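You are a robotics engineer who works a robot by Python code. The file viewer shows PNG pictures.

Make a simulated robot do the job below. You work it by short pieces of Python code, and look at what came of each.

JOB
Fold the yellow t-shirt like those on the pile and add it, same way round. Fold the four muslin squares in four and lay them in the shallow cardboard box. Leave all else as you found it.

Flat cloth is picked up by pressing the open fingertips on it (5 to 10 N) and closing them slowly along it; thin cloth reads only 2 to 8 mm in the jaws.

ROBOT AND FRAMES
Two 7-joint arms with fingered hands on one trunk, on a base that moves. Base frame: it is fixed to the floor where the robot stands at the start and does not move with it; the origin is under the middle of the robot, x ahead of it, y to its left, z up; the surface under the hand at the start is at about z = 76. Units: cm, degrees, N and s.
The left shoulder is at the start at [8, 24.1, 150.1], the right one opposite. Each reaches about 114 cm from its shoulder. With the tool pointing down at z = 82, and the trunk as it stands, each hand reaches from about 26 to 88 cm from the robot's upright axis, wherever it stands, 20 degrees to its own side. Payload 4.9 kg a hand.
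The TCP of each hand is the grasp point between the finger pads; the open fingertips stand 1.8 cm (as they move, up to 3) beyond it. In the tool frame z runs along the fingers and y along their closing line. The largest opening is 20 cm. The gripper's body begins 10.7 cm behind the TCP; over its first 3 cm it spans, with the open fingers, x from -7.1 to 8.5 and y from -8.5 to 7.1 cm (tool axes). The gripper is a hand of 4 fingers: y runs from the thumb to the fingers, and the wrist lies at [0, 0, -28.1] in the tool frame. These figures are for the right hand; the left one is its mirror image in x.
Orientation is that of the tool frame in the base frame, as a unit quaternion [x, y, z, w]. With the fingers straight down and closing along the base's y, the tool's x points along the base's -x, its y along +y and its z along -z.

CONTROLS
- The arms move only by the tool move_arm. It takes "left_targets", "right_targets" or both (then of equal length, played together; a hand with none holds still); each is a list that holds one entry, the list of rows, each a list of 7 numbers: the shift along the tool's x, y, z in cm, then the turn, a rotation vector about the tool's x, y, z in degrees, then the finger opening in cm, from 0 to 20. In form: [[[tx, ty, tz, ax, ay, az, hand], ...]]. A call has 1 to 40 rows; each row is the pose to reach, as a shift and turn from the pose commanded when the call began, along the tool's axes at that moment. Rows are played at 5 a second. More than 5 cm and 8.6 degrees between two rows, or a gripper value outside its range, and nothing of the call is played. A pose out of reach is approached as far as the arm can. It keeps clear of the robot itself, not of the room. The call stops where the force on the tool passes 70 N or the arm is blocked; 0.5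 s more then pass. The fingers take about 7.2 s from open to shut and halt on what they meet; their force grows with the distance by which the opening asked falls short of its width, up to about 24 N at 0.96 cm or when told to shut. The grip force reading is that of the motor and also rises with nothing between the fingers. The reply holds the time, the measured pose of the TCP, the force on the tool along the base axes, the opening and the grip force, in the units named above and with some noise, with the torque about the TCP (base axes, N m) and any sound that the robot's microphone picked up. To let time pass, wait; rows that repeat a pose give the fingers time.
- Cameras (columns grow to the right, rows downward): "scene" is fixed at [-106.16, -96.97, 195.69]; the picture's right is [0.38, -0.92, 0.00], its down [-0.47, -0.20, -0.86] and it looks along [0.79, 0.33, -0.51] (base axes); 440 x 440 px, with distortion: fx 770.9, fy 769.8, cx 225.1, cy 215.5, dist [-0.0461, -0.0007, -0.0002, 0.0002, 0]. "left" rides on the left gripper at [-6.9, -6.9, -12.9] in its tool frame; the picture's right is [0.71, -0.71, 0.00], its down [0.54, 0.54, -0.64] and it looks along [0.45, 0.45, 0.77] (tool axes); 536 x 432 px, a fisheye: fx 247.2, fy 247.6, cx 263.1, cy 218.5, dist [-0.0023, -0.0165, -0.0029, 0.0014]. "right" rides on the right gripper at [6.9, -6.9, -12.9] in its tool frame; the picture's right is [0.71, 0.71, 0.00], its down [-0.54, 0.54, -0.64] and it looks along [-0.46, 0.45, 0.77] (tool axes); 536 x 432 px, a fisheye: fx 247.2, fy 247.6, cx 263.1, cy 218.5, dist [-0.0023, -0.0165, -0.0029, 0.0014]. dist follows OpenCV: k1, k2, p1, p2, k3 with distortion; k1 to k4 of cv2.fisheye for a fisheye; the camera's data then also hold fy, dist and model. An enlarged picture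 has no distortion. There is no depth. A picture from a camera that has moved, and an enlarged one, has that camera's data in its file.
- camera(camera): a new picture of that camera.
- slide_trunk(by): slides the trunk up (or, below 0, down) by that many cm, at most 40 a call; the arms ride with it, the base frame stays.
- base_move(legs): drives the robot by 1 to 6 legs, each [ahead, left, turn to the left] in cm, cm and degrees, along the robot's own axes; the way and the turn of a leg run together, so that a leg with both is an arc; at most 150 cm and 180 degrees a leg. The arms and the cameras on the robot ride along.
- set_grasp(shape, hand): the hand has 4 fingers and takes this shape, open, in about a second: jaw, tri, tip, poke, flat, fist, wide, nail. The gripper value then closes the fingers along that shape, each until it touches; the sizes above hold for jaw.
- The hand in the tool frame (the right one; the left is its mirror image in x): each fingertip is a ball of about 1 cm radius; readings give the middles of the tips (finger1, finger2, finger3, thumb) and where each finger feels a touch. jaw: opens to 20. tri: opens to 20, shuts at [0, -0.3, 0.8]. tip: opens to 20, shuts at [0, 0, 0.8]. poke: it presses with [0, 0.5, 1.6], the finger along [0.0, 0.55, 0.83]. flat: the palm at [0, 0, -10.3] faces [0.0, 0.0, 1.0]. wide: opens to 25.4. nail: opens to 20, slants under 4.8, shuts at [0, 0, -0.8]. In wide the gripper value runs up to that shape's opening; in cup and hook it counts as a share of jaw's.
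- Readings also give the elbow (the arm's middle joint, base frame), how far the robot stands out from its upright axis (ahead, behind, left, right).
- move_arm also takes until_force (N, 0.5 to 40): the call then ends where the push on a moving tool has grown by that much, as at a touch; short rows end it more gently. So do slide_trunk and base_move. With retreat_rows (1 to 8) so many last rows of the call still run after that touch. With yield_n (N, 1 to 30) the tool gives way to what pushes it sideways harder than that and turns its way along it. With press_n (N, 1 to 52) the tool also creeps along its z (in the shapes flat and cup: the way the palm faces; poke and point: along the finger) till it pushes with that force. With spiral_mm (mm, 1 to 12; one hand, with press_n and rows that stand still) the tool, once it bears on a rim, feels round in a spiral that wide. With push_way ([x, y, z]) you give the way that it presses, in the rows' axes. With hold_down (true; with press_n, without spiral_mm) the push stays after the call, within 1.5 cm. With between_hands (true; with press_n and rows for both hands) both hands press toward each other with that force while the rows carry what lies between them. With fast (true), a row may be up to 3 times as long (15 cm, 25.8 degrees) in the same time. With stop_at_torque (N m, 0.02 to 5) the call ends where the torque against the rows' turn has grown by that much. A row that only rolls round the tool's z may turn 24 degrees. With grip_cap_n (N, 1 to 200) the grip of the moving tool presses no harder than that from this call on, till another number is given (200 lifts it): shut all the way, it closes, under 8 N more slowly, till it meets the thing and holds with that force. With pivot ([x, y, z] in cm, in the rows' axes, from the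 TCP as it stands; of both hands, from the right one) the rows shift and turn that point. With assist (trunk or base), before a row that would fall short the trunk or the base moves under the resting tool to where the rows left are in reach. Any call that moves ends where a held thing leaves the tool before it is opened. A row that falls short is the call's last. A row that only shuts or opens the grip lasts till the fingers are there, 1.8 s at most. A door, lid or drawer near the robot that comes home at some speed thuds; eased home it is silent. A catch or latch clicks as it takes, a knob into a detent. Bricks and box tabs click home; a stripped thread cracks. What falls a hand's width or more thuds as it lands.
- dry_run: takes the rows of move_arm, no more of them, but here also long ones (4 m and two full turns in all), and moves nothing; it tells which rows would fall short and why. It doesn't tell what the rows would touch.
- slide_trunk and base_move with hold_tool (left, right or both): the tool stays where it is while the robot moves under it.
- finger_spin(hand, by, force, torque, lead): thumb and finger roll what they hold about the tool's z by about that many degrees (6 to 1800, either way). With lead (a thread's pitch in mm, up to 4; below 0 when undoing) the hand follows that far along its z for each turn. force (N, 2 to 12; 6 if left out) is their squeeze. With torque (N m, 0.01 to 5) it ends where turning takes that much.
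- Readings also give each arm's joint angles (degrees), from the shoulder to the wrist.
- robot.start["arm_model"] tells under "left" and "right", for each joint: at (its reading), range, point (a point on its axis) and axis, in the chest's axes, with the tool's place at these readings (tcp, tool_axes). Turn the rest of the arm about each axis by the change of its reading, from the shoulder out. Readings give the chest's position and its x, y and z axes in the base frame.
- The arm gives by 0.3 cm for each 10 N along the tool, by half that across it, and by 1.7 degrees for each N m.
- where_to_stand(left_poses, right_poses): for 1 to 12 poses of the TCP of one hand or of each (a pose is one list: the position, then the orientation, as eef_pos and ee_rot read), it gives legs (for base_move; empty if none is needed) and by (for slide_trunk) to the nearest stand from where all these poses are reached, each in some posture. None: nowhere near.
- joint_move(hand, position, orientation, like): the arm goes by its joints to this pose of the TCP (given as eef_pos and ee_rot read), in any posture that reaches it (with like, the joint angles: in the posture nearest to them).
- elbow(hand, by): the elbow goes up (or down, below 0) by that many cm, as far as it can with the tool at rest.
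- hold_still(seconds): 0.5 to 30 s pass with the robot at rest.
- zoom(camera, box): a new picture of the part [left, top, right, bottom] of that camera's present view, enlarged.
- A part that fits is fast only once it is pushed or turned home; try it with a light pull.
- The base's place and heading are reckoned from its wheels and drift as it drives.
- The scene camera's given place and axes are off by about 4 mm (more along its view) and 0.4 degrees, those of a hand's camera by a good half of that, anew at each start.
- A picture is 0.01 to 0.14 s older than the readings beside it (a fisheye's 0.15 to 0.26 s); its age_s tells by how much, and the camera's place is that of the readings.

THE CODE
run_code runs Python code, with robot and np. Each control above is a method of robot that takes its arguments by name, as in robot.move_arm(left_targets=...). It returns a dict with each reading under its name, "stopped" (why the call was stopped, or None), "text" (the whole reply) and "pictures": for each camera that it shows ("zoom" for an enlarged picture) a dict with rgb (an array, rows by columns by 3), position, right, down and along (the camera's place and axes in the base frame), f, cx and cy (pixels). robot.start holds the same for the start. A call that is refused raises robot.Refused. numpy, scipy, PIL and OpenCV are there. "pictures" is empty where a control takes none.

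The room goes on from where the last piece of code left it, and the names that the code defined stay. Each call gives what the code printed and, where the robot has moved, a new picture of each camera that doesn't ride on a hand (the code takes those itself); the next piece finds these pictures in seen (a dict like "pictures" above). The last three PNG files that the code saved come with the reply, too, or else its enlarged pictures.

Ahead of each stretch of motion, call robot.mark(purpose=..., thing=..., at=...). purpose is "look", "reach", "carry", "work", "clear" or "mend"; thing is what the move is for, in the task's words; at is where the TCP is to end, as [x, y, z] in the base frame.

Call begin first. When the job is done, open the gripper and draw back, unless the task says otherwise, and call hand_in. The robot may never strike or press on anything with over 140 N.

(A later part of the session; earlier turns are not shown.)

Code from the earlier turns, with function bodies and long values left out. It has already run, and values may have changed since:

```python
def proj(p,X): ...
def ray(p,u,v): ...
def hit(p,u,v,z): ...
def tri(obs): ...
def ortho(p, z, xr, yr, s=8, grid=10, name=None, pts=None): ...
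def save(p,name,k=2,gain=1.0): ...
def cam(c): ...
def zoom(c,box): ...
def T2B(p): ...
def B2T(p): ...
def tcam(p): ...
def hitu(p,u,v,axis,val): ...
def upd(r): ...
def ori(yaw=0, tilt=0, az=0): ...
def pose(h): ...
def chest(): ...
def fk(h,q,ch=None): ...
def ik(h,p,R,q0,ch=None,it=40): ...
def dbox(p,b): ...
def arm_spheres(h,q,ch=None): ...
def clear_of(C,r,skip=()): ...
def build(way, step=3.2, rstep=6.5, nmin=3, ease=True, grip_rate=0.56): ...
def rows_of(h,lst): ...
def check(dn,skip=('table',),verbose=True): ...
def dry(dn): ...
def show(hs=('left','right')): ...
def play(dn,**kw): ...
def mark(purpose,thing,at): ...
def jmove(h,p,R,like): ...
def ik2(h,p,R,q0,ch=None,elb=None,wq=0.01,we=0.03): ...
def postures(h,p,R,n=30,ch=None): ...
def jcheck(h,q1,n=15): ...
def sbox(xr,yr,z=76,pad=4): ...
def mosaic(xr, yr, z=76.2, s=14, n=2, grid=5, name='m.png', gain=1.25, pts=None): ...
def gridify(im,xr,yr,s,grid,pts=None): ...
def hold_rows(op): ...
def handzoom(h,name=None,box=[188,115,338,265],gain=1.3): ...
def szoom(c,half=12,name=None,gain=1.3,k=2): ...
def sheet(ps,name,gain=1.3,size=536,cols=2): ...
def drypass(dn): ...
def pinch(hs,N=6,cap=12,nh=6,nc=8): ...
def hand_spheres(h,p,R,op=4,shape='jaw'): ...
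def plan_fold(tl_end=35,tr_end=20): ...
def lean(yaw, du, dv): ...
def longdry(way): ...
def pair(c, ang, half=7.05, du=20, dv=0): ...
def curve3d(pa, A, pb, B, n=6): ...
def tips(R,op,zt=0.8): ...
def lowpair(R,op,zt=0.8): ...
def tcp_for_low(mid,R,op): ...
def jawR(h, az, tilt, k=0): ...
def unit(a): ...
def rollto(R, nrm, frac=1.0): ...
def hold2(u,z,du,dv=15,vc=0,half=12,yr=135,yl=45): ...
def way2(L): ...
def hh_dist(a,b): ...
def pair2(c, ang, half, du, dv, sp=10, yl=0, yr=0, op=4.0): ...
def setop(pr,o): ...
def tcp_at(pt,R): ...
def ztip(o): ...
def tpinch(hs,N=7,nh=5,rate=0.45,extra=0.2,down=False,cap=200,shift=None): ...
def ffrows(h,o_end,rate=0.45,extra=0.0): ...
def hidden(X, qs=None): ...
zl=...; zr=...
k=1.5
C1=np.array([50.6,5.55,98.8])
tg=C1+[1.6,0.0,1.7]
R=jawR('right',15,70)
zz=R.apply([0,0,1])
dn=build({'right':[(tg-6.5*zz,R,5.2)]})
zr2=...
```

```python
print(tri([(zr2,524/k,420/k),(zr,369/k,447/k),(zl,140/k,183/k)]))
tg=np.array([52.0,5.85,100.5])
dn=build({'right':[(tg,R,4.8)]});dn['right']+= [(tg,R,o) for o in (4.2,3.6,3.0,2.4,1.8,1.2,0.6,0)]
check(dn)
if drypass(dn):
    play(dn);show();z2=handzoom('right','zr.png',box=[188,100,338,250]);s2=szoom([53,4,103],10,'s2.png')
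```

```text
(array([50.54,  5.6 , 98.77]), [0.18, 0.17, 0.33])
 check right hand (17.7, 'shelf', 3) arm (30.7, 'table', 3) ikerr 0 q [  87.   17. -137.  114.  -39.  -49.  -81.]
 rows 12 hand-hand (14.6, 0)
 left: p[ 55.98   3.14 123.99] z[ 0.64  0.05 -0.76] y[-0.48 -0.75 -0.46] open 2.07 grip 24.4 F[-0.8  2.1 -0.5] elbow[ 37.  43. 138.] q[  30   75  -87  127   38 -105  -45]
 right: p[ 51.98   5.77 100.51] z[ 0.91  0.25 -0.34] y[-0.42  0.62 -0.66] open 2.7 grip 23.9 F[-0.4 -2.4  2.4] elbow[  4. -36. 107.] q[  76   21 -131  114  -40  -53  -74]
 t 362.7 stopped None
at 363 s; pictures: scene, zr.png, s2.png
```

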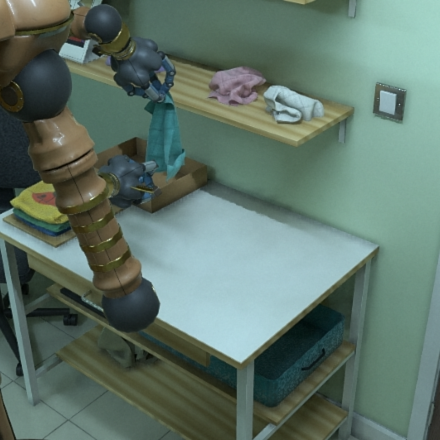

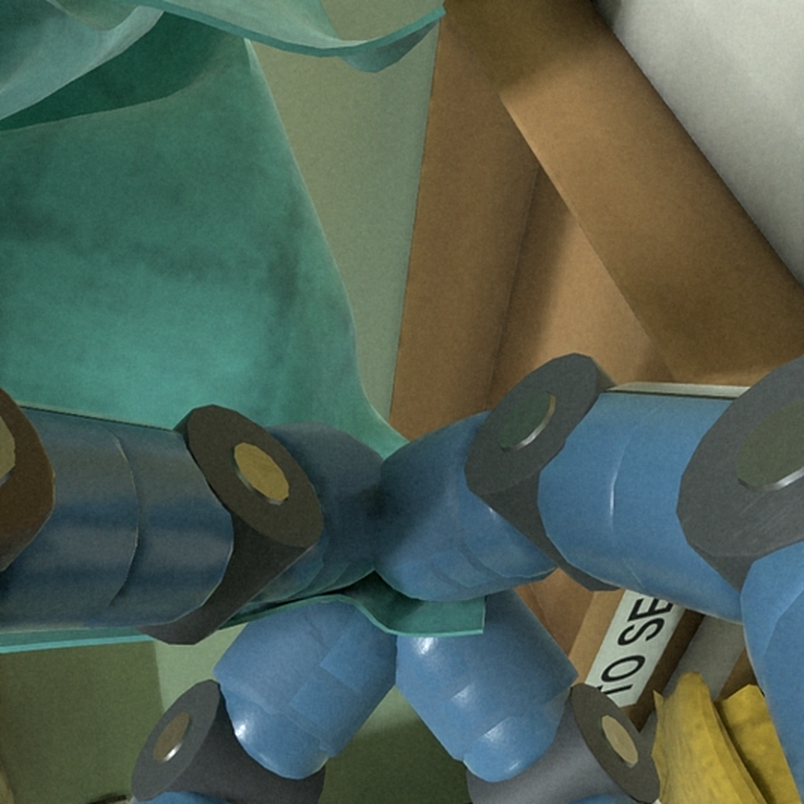

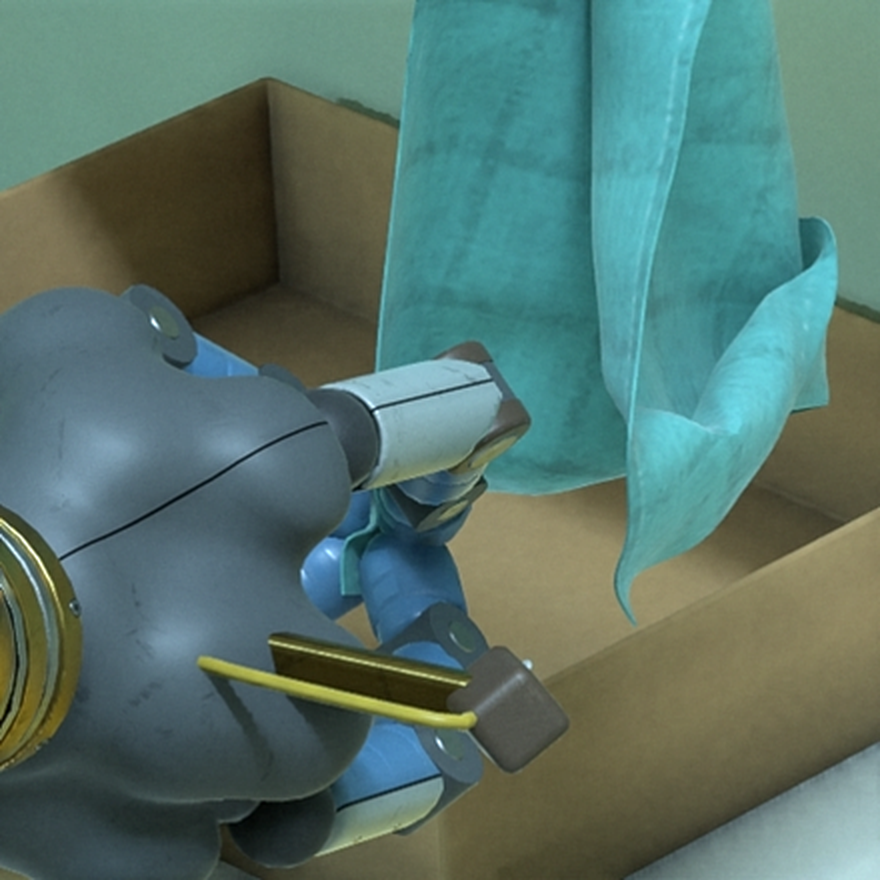

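```python
def swap_way(hold,other_end,hold_end):
    pass
way={'right':[((52,-3,107),jawR('right',35,60),0),((52,-8,119),jawR('right',48,50),0),((52,-7,124),jawR('right',50,45),0),((52,-6,126),jawR('right',50,43),0),((52,-5,126),jawR('right',50,42),0)],
     'left':[((56,10,120),jawR('left',-12,42),0),((54,11,113),jawR('left',-25,46),0),((53,11,111),jawR('left',-30,50),5),((47,16,107),jawR('left',-40,60),6),((44,15,103),jawR('left',-48,70),6)]}
dn=build(way);res,hh=check(dn)
print(max(np.linalg.norm(a_[0]-b_[0]) for a_,b_ in zip(dn['left'],dn['right']) if a_[2]<3.5))
if drypass(dn) and hh[0]>2:
    mark('carry','teal muslin square, hang it by its corner',(52,-5,126));play(dn);show()
    l1=tcam(cam('left'));save(l1,'l.png',2,1.4)
    s1=szoom([53,-4,106],21,'s1.png')
```

```text
check right hand (14.7, 'shelf', 5) arm (26.1, 'upshelf', 22) ikerr 0 q [ 56.  97. -98. 132.  64. -43. -96.]
 check left hand (12.2, 'shelf', 4) arm (26.4, 'pile', 23) ikerr 0 q [  90.   63. -135.  124.   -3.   -5.  -90.]
 rows 24 hand-hand (8.2, 4)
22.70405773724301
 left: p[ 44.04  14.9  103.03] z[ 0.63 -0.7  -0.34] y[-0.69 -0.29 -0.66] open 5.91 grip 0.1 F[-1.6  3.1  1.1] elbow[ -0.  63. 127.] q[  91   64 -136  124   -4   -5  -89]
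 right: p[ 51.94  -4.96 126.07] z[ 0.44  0.51 -0.74] y[-0.88  0.06 -0.47] open 2.49 grip 24.2 F[ 2.3 -0.1  2.8] elbow[ 26. -59. 151.] q[ 56  92 -96 133  63 -48 -96]
 t 368.8 stopped None
at 371 s; pictures: scene, l.png, s1.png
```

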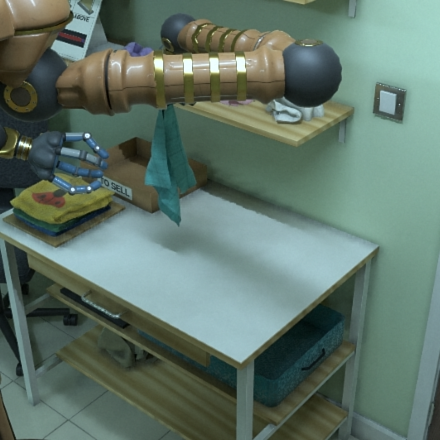

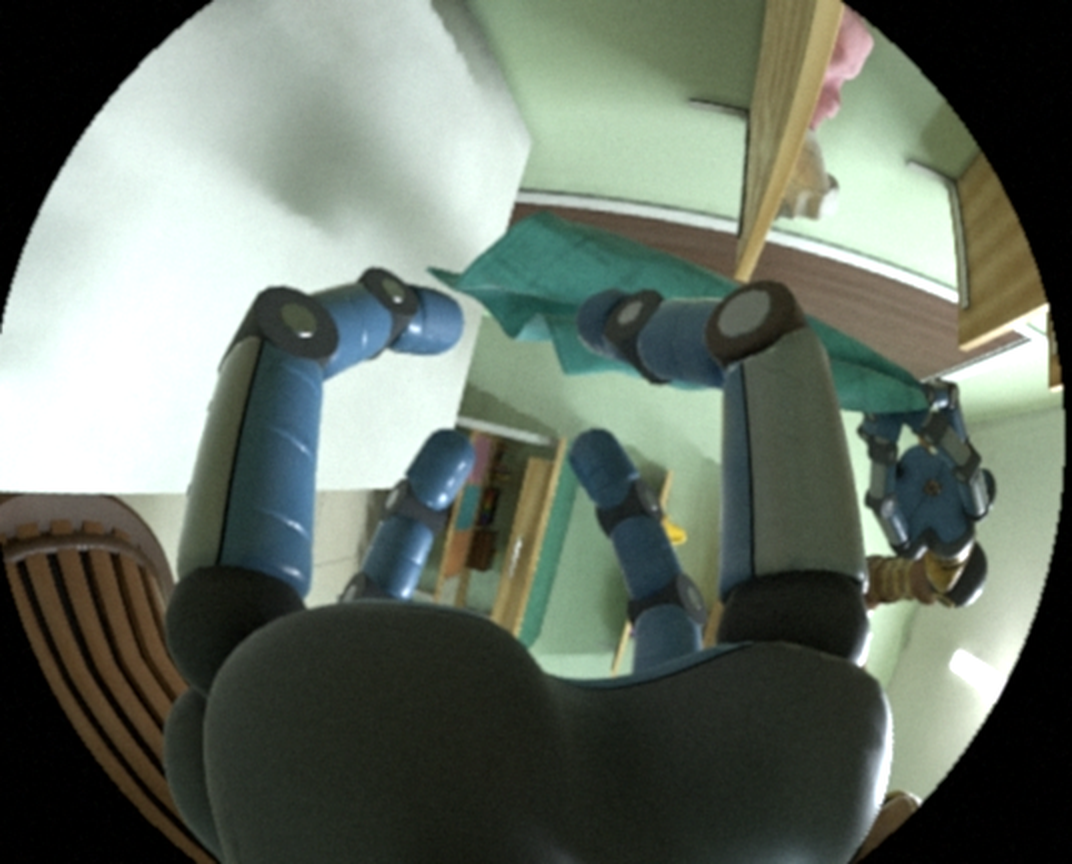

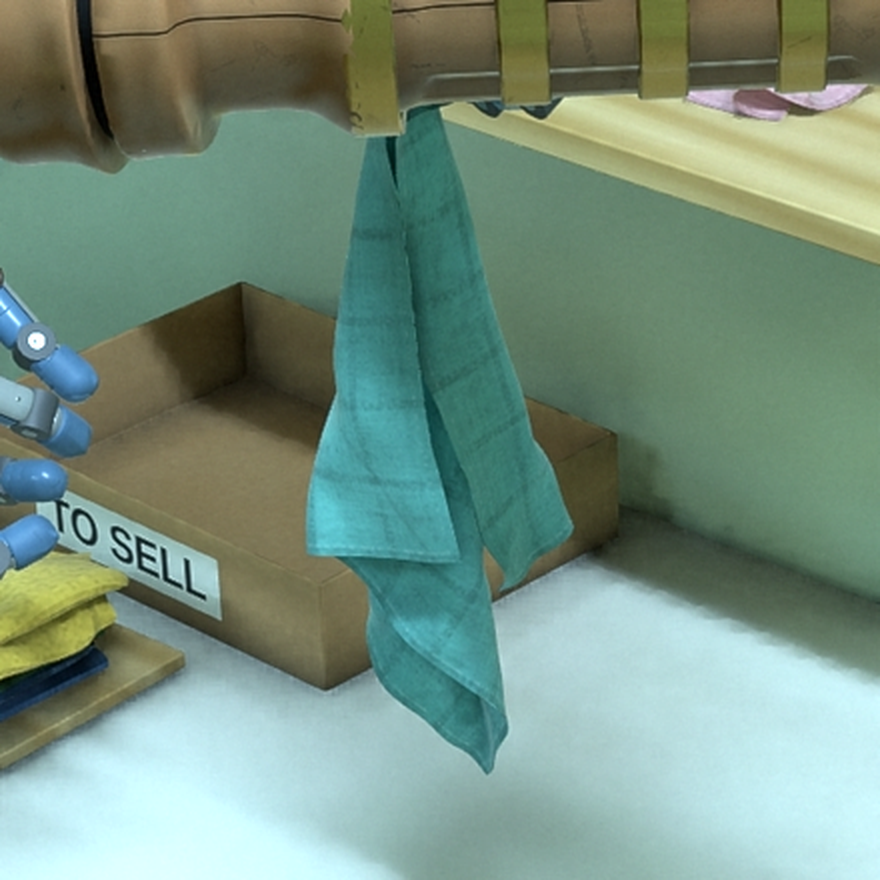

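```python
zl=handzoom('left','zl.png',box=[205,90,335,220],gain=1.7)
s2=szoom([51,-5,97],11,'s2.png')
r1=tcam(cam('right'));save(r1,'r.png',2,1.4)
for a_ in [(458,562),(308,555),(503,590),(573,535),(488,773)]:
    print(a_,[(b_,tri([(s1,a_[0]/2,a_[1]/2),(l1,b_[0]/2,b_[1]/2)])) for b_ in [(565,374),(545,318),(515,338),(428,269),(540,213)] if tri([(s1,a_[0]/2,a_[1]/2),(l1,b_[0]/2,b_[1]/2)])[1][0]<0.7])
```

```text
(458, 562) [((540, 213), (array([58.54,  0.21, 96.14]), [0.42, 0.42]))]
(308, 555) [((565, 374), (array([ 47.75,   0.22, 100.74]), [0.02, 0.02])), ((545, 318), (array([50.33,  2.61, 99.09]), [0.29, 0.29]))]
(503, 590) [((540, 213), (array([59.54, -2.02, 95.13]), [0.67, 0.67]))]
(573, 535) []
(488, 773) [((428, 269), (array([55.13, -4.21, 86.48]), [0.05, 0.05]))]
at 376 s; pictures: zl.png, s2.png, r.png
```

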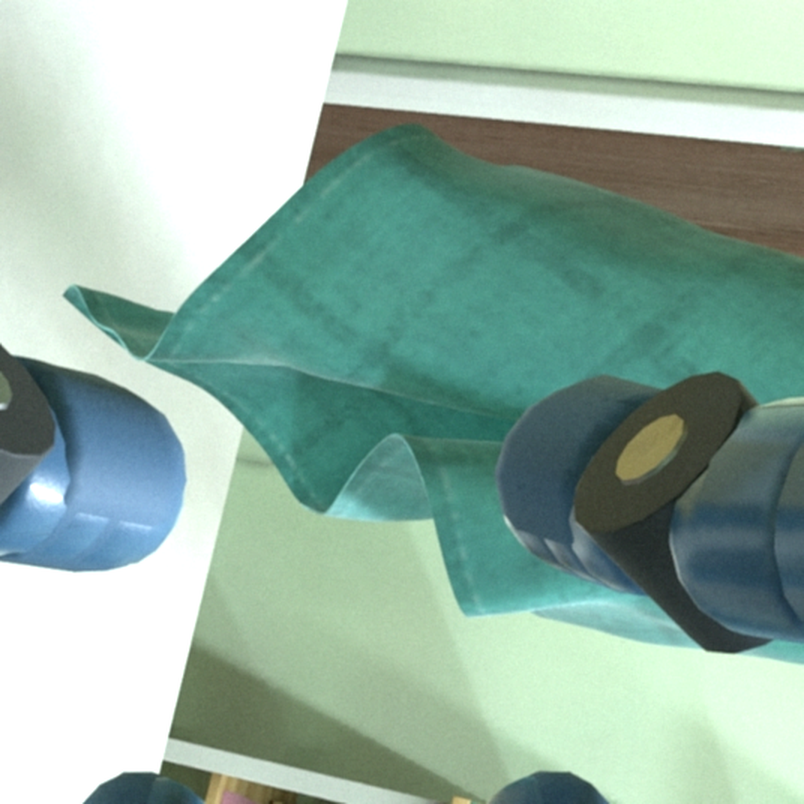

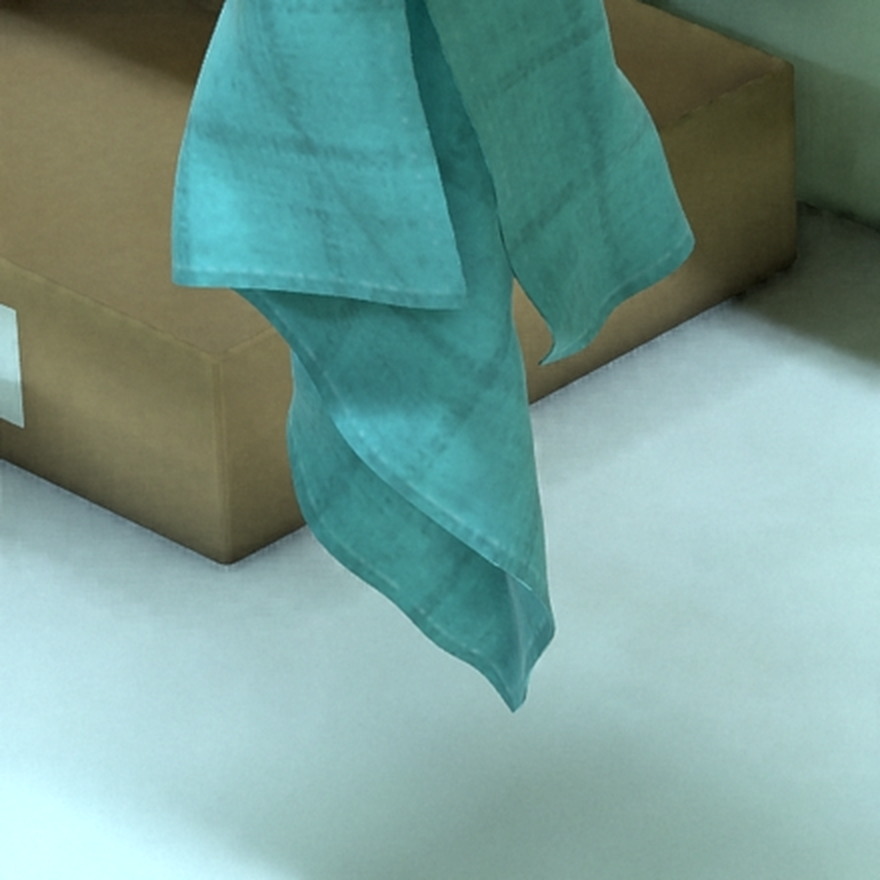

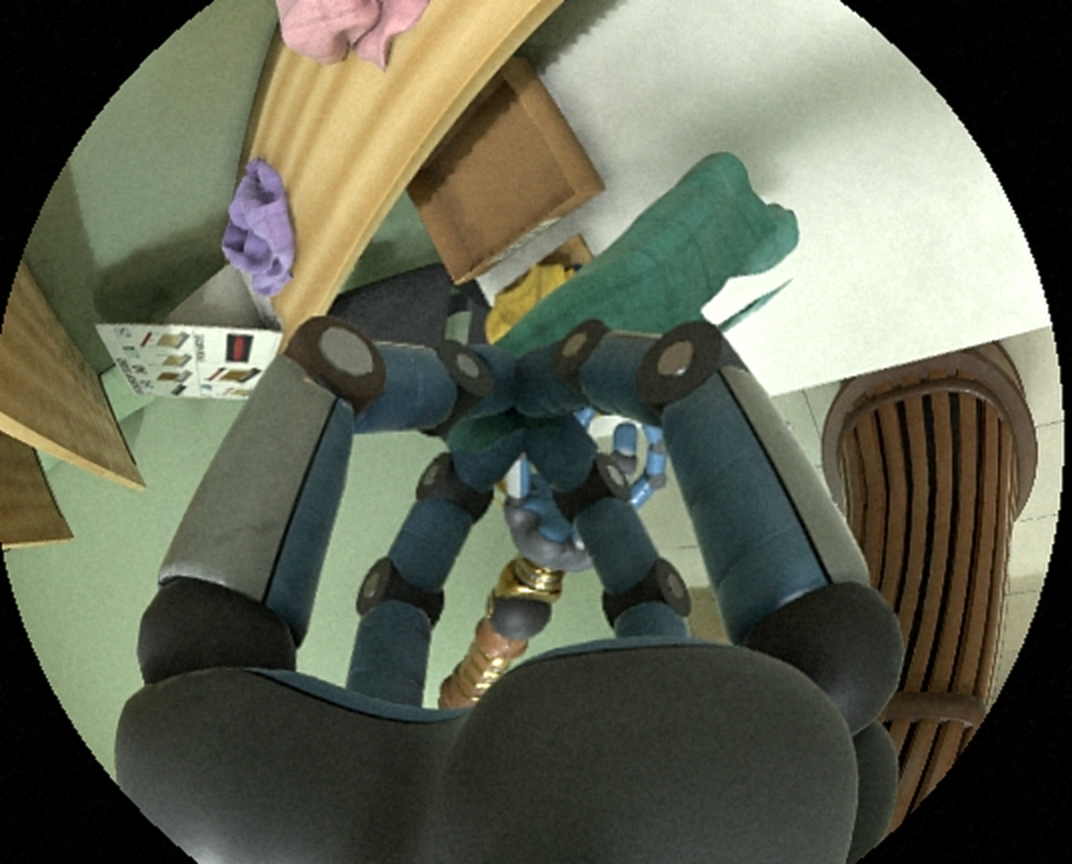

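```python
print(tri([(s1,458/2,562/2),(r1,791/2,279/2)]))
dn=build({'right':[((54,-5,125),ori(40,30,25),0),((55,-4,125),ori(-25,24,5),0)],'left':[((44,14,102),jawR('left',-44,70),6),((43,12,101),jawR('left',-40,70),6)]});res,hh=check(dn)
if drypass(dn) and hh[0]>2:
    mark('work','teal muslin square, turn it to the other hand',(55,-4,125));play(dn);show()
    l1=tcam(cam('left'));zl=handzoom('left','zl.png',box=[195,90,345,240],gain=1.7)
    s1=szoom([54,-3,102],17,'s1.png');r1=tcam(cam('right'));save(r1,'r.png',1.5,1.4)
```

```text
(array([ 50.02,  -6.9 , 101.99]), [0.44, 0.44])
 check right hand (15.6, 'upshelf', 17) arm (22.4, 'upshelf', 19) ikerr 0 q [ 35.  80. -83. 121.  62. -97.  17.]
 check left hand (15.2, 'pile', 7) arm (26.0, 'pile', 9) ikerr 0 q [  98.   53. -141.  126.  -10.  -15.  -92.]
 rows 20 hand-hand (22.8, 19)
 left: p[ 42.94  12.02 101.04] z[ 0.72 -0.61 -0.34] y[-0.64 -0.38 -0.66] open 5.91 grip 0.0 F[-2.8  2.3  0.2] elbow[ -5.  58. 121.] q[  99   54 -141  126  -10  -14  -92]
 right: p[ 54.96  -3.91 124.93] z[ 0.4   0.03 -0.91] y[0.37 0.91 0.2 ] open 2.46 grip 24.1 F[-0.  -2.1  1.6] elbow[ 37. -45. 143.] q[ 34  80 -83 122  62 -97  17]
 t 380.6 stopped None
at 381 s; pictures: scene, zl.png, s1.png, r.png
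```

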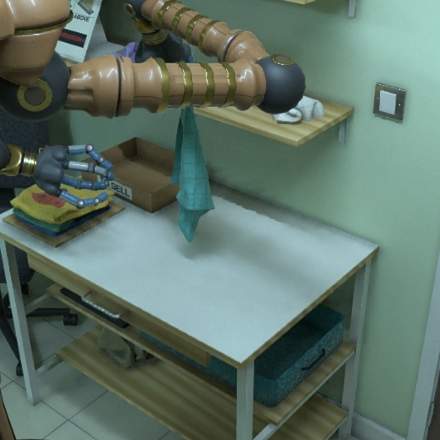

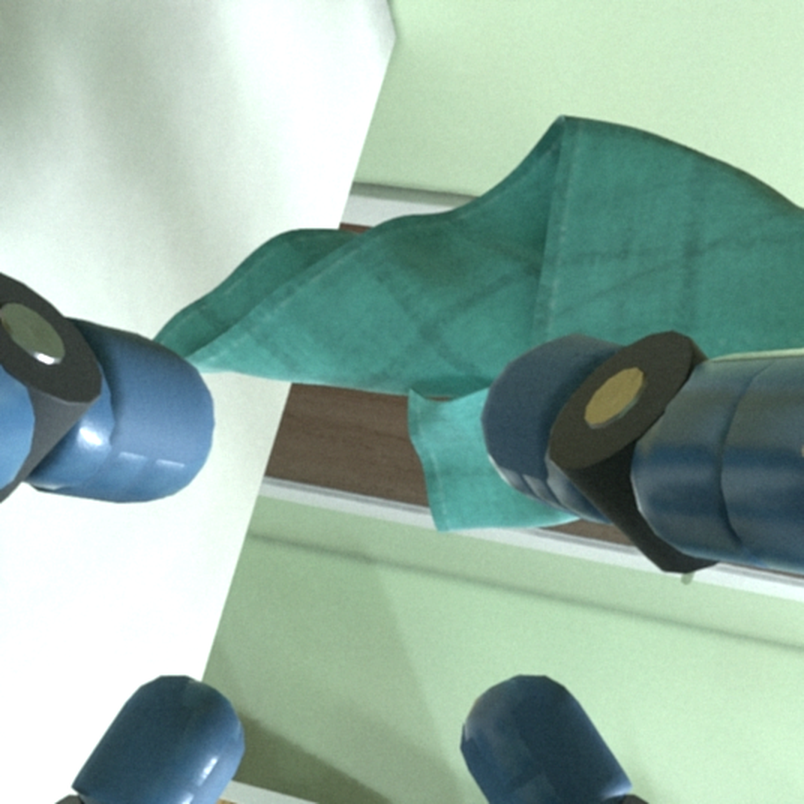

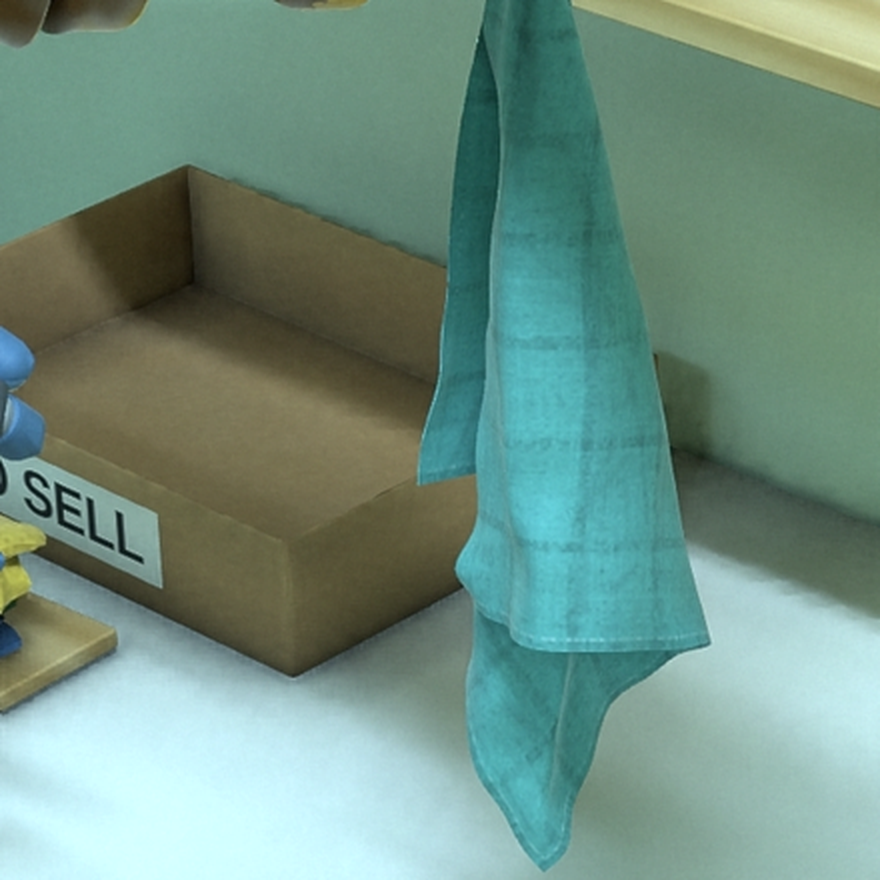

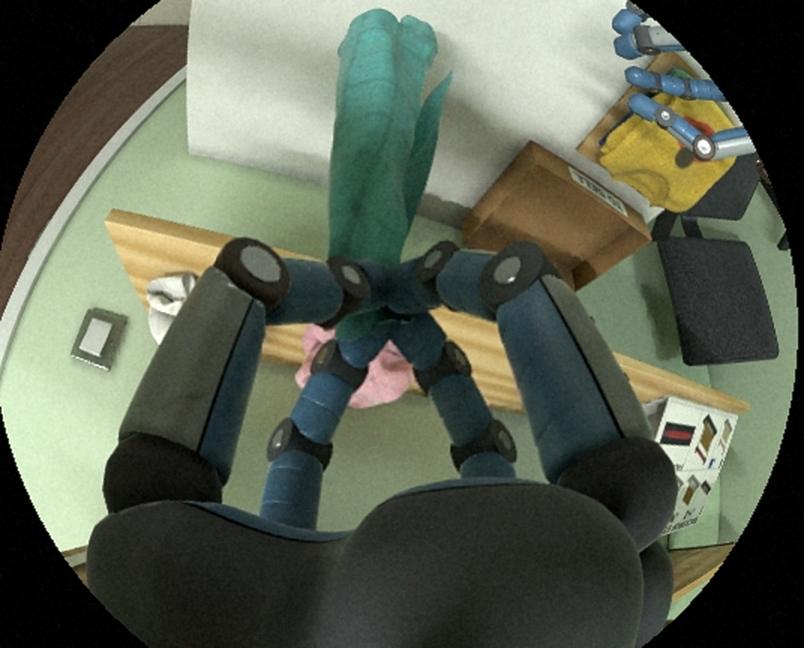

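```python
print(tri([(s1,418/2,485/2),(r1,453/1.5,70/1.5)]))
print('hem');curve3d(s1,np.array([(418,485),(475,477)])/2,zl,np.array([(520,420),(533,340),(543,260),(553,180),(565,117)])/k,3)
print('up');curve3d(s1,np.array([(418,485),(422,440),(438,385),(448,280),(460,130)])/2,r1,np.array([(453,70),(447,100),(440,130),(428,175),(410,225)])/k,5)
print(tri([(s1,455/2,570/2),(zl,408/k,392/k)]),tri([(s1,515/2,645/2),(zl,440/k,531/k)]))
```

```text
(array([53.79, -1.77, 99.79]), [0.06, 0.06])
hem
[209. 242.] 34 (array([54.12, -1.54, 99.59]), [0.01, 0.01])
[223. 240.] 51 (array([55.33, -1.95, 99.39]), [0.01, 0.01])
[238. 238.] 68 (array([56.57, -2.33, 99.17]), [0.01, 0.01])
up
[209. 242.] 2 (array([54.01, -1.65, 99.67]), [0.01, 0.01])
[217. 199.] 25 (array([ 55.12,  -1.66, 103.08]), [0.02, 0.02])
[223. 154.] 49 (array([ 55.75,  -1.84, 106.75]), [0.01, 0.01])
[226. 110.] 75 (array([ 56.  ,  -2.2 , 110.58]), [0.01, 0.01])
[230.  65.] 106 (array([ 56.09,  -2.64, 114.41]), [0.01, 0.01])
(array([53.58, -3.61, 96.27]), [0.43, 0.43]) (array([51.06, -9.19, 96.57]), [0.04, 0.04])
at 381 s; pictures: none, as the robot has not moved
```

```python
Cx=np.array([53.9,-1.7,99.7]);tg=np.array([55.7,-2.1,101.1])
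R=jawR('left',-24,72);zz=R.apply([0,0,1])
dn=build({'left':[(tg-7*zz,R,4.6)]});check(dn)
if drypass(dn):
    mark('reach','teal muslin square, neighbouring corner',tg);play(dn);show(['left'])
    zl2=handzoom('left','zl.png',box=[188,100,338,250],gain=1.7);print(proj(zl2,[Cx,tg])*1.5)
    s2=szoom([54,-2,100],9,'s2.png');zr=handzoom('right','zr.png',box=[210,0,330,120],gain=1.5)
```

```text
check left hand (16.5, 'pile', 0) arm (26.5, 'pile', 0) ikerr 0 q [ 101.   26. -144.  122.  -25.  -37.  -94.]
 rows 7 hand-hand (15.3, 6)
 left: p[ 49.7    0.58 103.29] z[ 0.87 -0.38 -0.3 ] y[-0.48 -0.56 -0.67] open 4.77 grip 0.0 F[-2.3  4.6  0.1] elbow[  2.  46. 111.] q[  86   33 -137  123  -32  -42  -77]
 t 383.6 stopped None
[[288.90187401 405.98527838]
 [396.16570997 353.71032978]]
at 384 s; pictures: scene, zl.png, s2.png, zr.png
```

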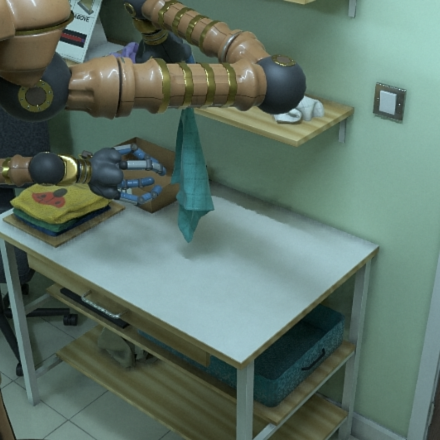

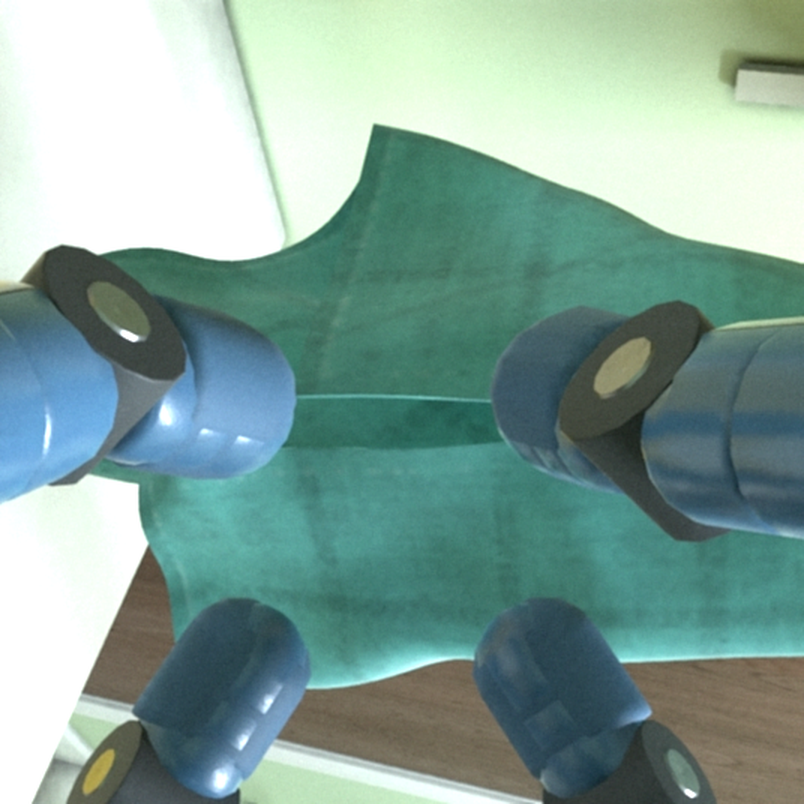

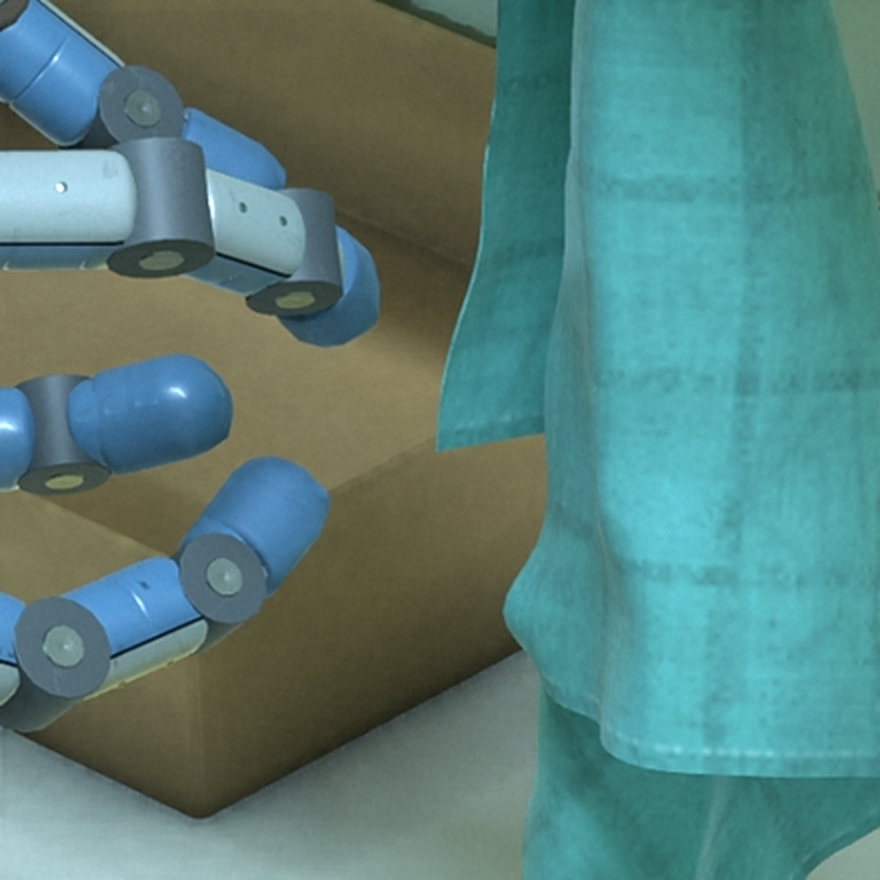

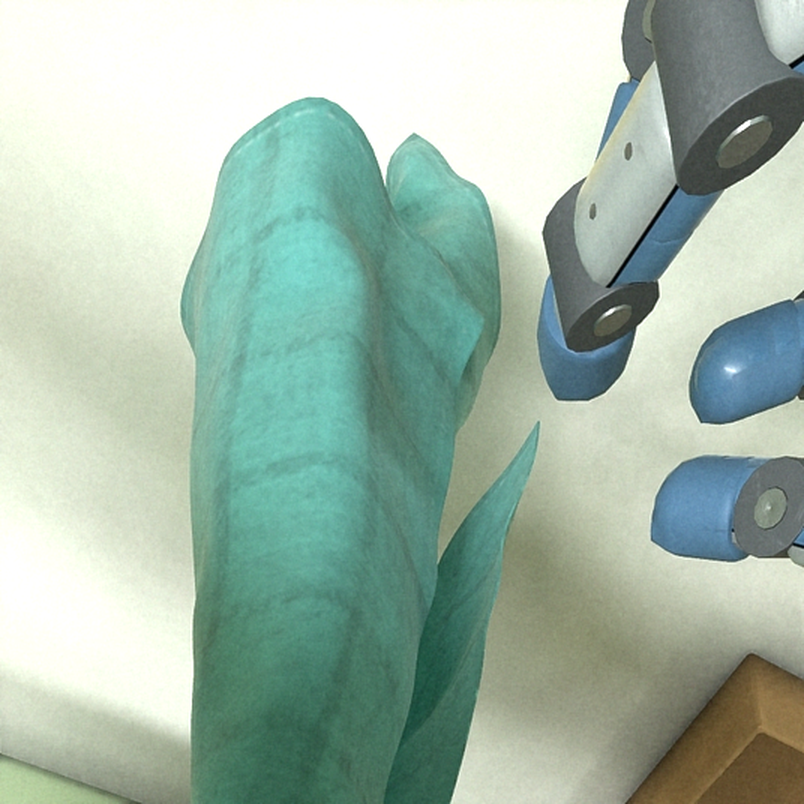

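```python
lat=np.array([np.sin(np.radians(24)),np.cos(np.radians(24)),0])
tg2=tg+0.8*lat+0.2*zz
dn=build({'left':[(tg2,R,4.0)]},step=2.4);check(dn)
if drypass(dn):
    play(dn);show(['left'])
    zl2=handzoom('left','zl.png',box=[188,100,338,250],gain=1.7)
    s2=szoom([54,-2,100],9,'s2.png');zr=handzoom('right','zr.png',box=[210,0,330,120],gain=1.5)
```

```text
check left hand (13.9, 'shelf', 4) arm (26.3, 'pile', 4) ikerr 0 q [  76.   27. -123.  112.  -26.  -37.  -84.]
 rows 5 hand-hand (15.2, 1)
 left: p[ 56.14  -1.45 101.01] z[ 0.87 -0.39 -0.31] y[-0.49 -0.55 -0.67] open 3.99 grip 0.0 F[-2.4  3.6  0.6] elbow[  5.  42. 109.] q[  77   27 -124  113  -26  -38  -84]
 t 385.1 stopped None
at 387 s; pictures: scene, zl.png, s2.png, zr.png
```

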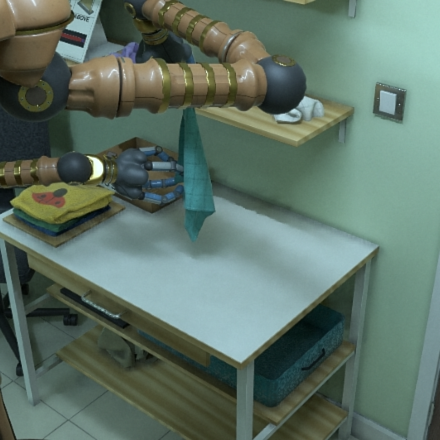

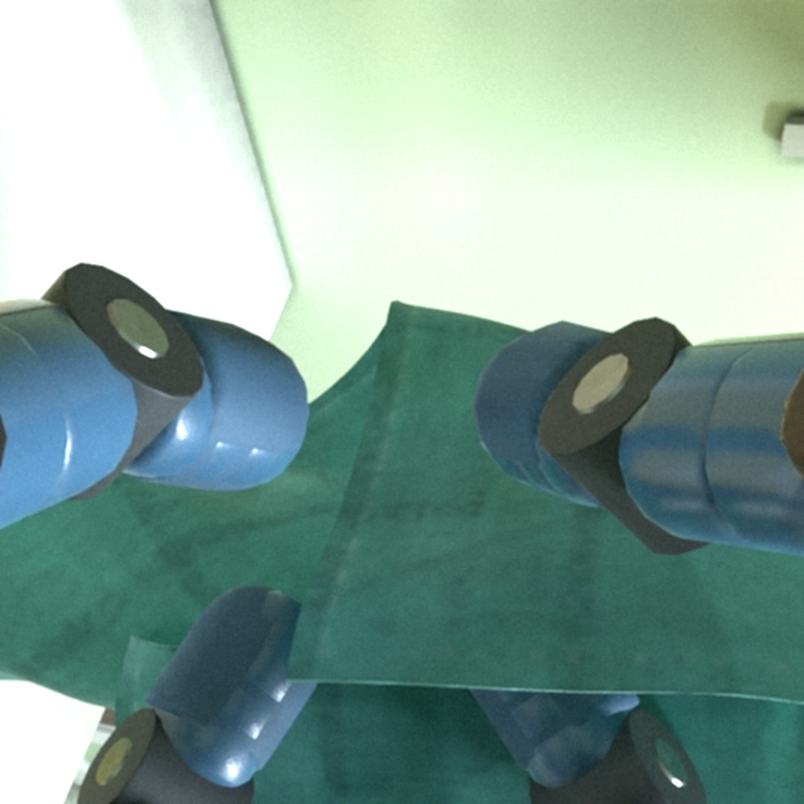

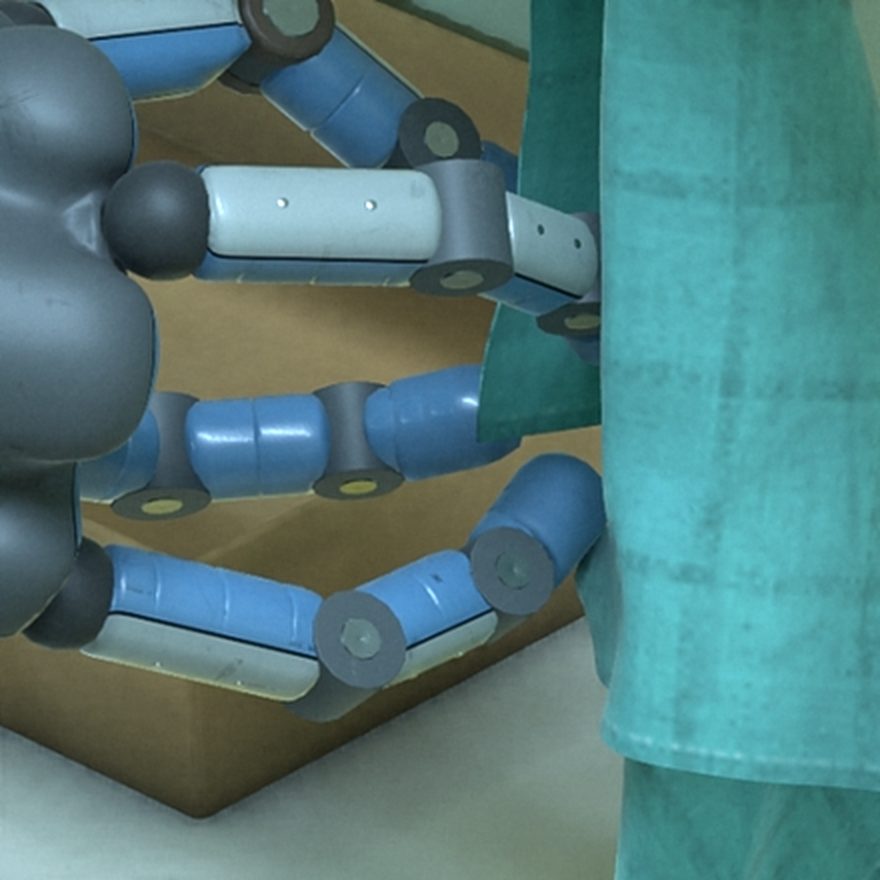

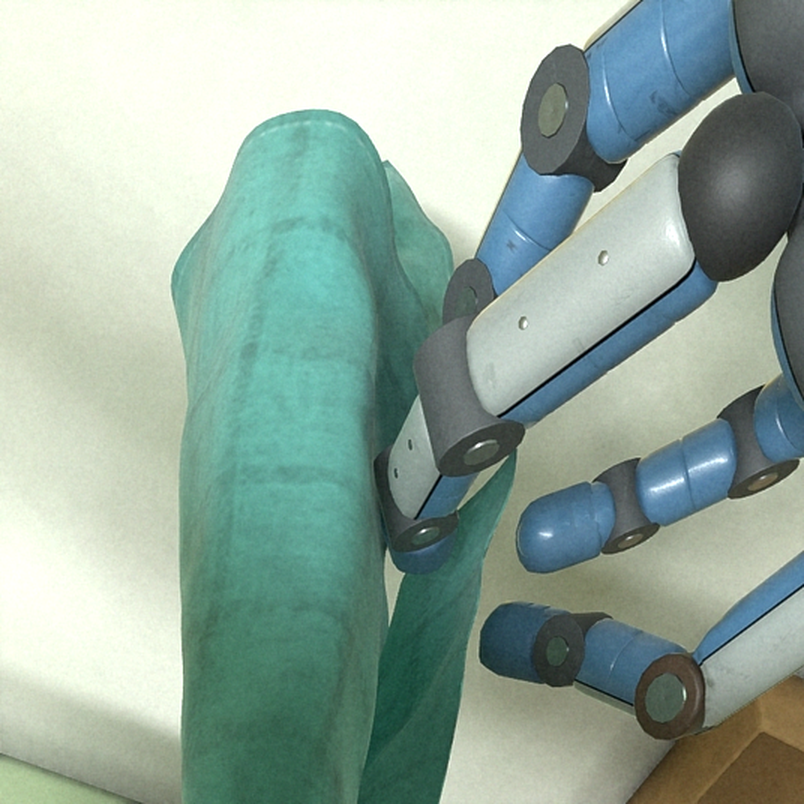

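```python
dn={'left':[(tg2+[0,0,-0.1]-0.3*lat*i/7,R,o) for i,o in enumerate((3.5,3.0,2.4,1.8,1.2,0.6,0,0))]}
play(dn);show(['left'])
zl2=handzoom('left','zl.png',box=[188,100,338,250],gain=1.7)
mid=(((53,5,105),jawR('left',-50,50),0),((52,-9,118),ori(45,20,30),0))
L=[mid,hold2(46,109,5,6,half=12.4,yr=130,yl=50)]
dn=build(way2(L));check(dn);print(drypass(dn),max(np.linalg.norm(a_[0]-b_[0]) for a_,b_ in zip(dn['left'],dn['right'])))
```

```text
left: p[ 56.12  -1.76 100.87] z[ 0.87 -0.39 -0.3 ] y[-0.48 -0.55 -0.68] open 1.56 grip 24.4 F[-1.8  4.  -0.2] elbow[  5.  41. 109.] q[  77   27 -124  113  -28  -37  -83]
 t 389.9 stopped None
 check left hand (12.6, 'shelf', 9) arm (23.8, 'upshelf', 24) ikerr 0 q [  30.  116. -131.  123.   87.  -37. -133.]
 check right hand (14.1, 'shelf', 15) arm (22.1, 'upshelf', 15) ikerr 0 q [  46.   91. -109.  123.   76.  -66. -140.]
 rows 26 hand-hand (10.7, 10)
True 24.8
at 390 s; pictures: scene, zl.png
```

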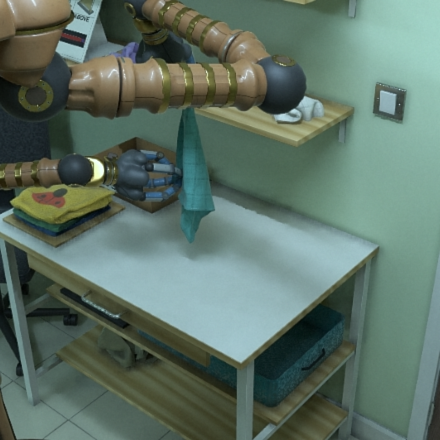

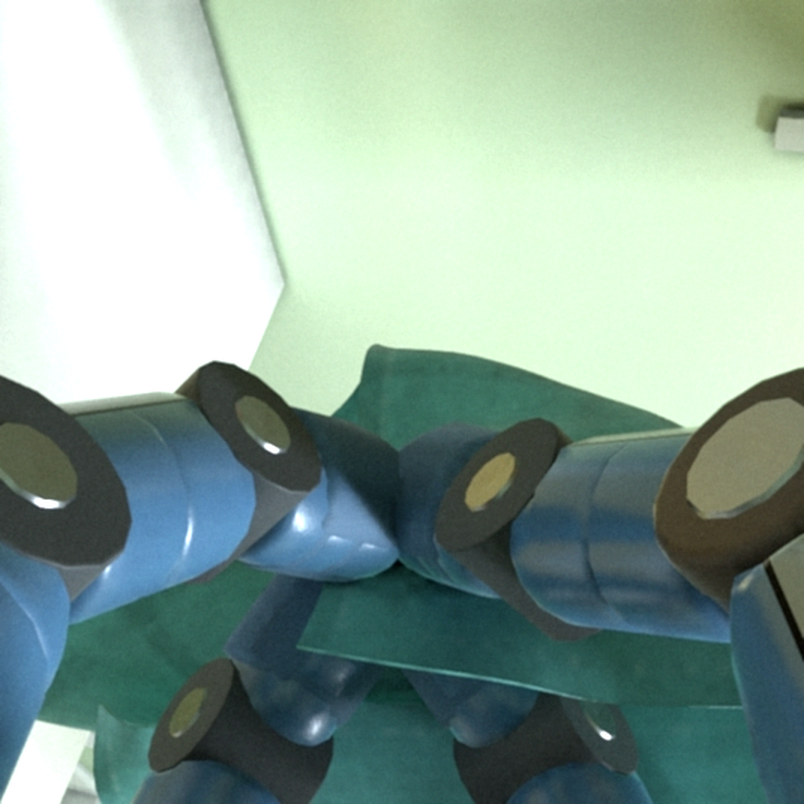

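```python
L=[mid,hold2(45,109,5,6,half=12.8,yr=130,yl=50)]
dn=build(way2(L));res,hh=check(dn)
if drypass(dn) and hh[0]>2:
    mark('work','teal muslin square, spread it',(45,-12.8,109));play(dn);show()
    s2=szoom([46,0,94],22,'s2.png')
    l1=tcam(cam('left'));save(l1,'l.png',1.5,1.3);r1=tcam(cam('right'));save(r1,'r.png',1.5,1.3)
```

```text
check left hand (12.6, 'shelf', 8) arm (24.7, 'upshelf', 23) ikerr 0 q [  31.  116. -131.  124.   85.  -37. -132.]
 check right hand (14.3, 'shelf', 14) arm (22.3, 'upshelf', 11) ikerr 0 q [  47.   91. -110.  125.   75.  -66. -139.]
 rows 26 hand-hand (10.6, 8)
 left: p[ 44.91  12.75 109.02] z[ 0.09 -0.11 -0.99] y[-0.76  0.63 -0.14] open 1.59 grip 23.8 F[-1.6  0.4 -1.3] elbow[ 34.  49. 161.] q[  38  108 -122  126   81  -48 -133]
 right: p[ 44.94 -12.66 108.99] z[ 0.09  0.11 -0.99] y[-0.76 -0.63 -0.14] open 2.43 grip 24.0 F[ 0.6 -0.8  1.8] elbow[ 31. -54. 149.] q[  47   91 -110  126   75  -66 -138]
 t 396.1 stopped None
at 399 s; pictures: scene, s2.png, l.png, r.png
```

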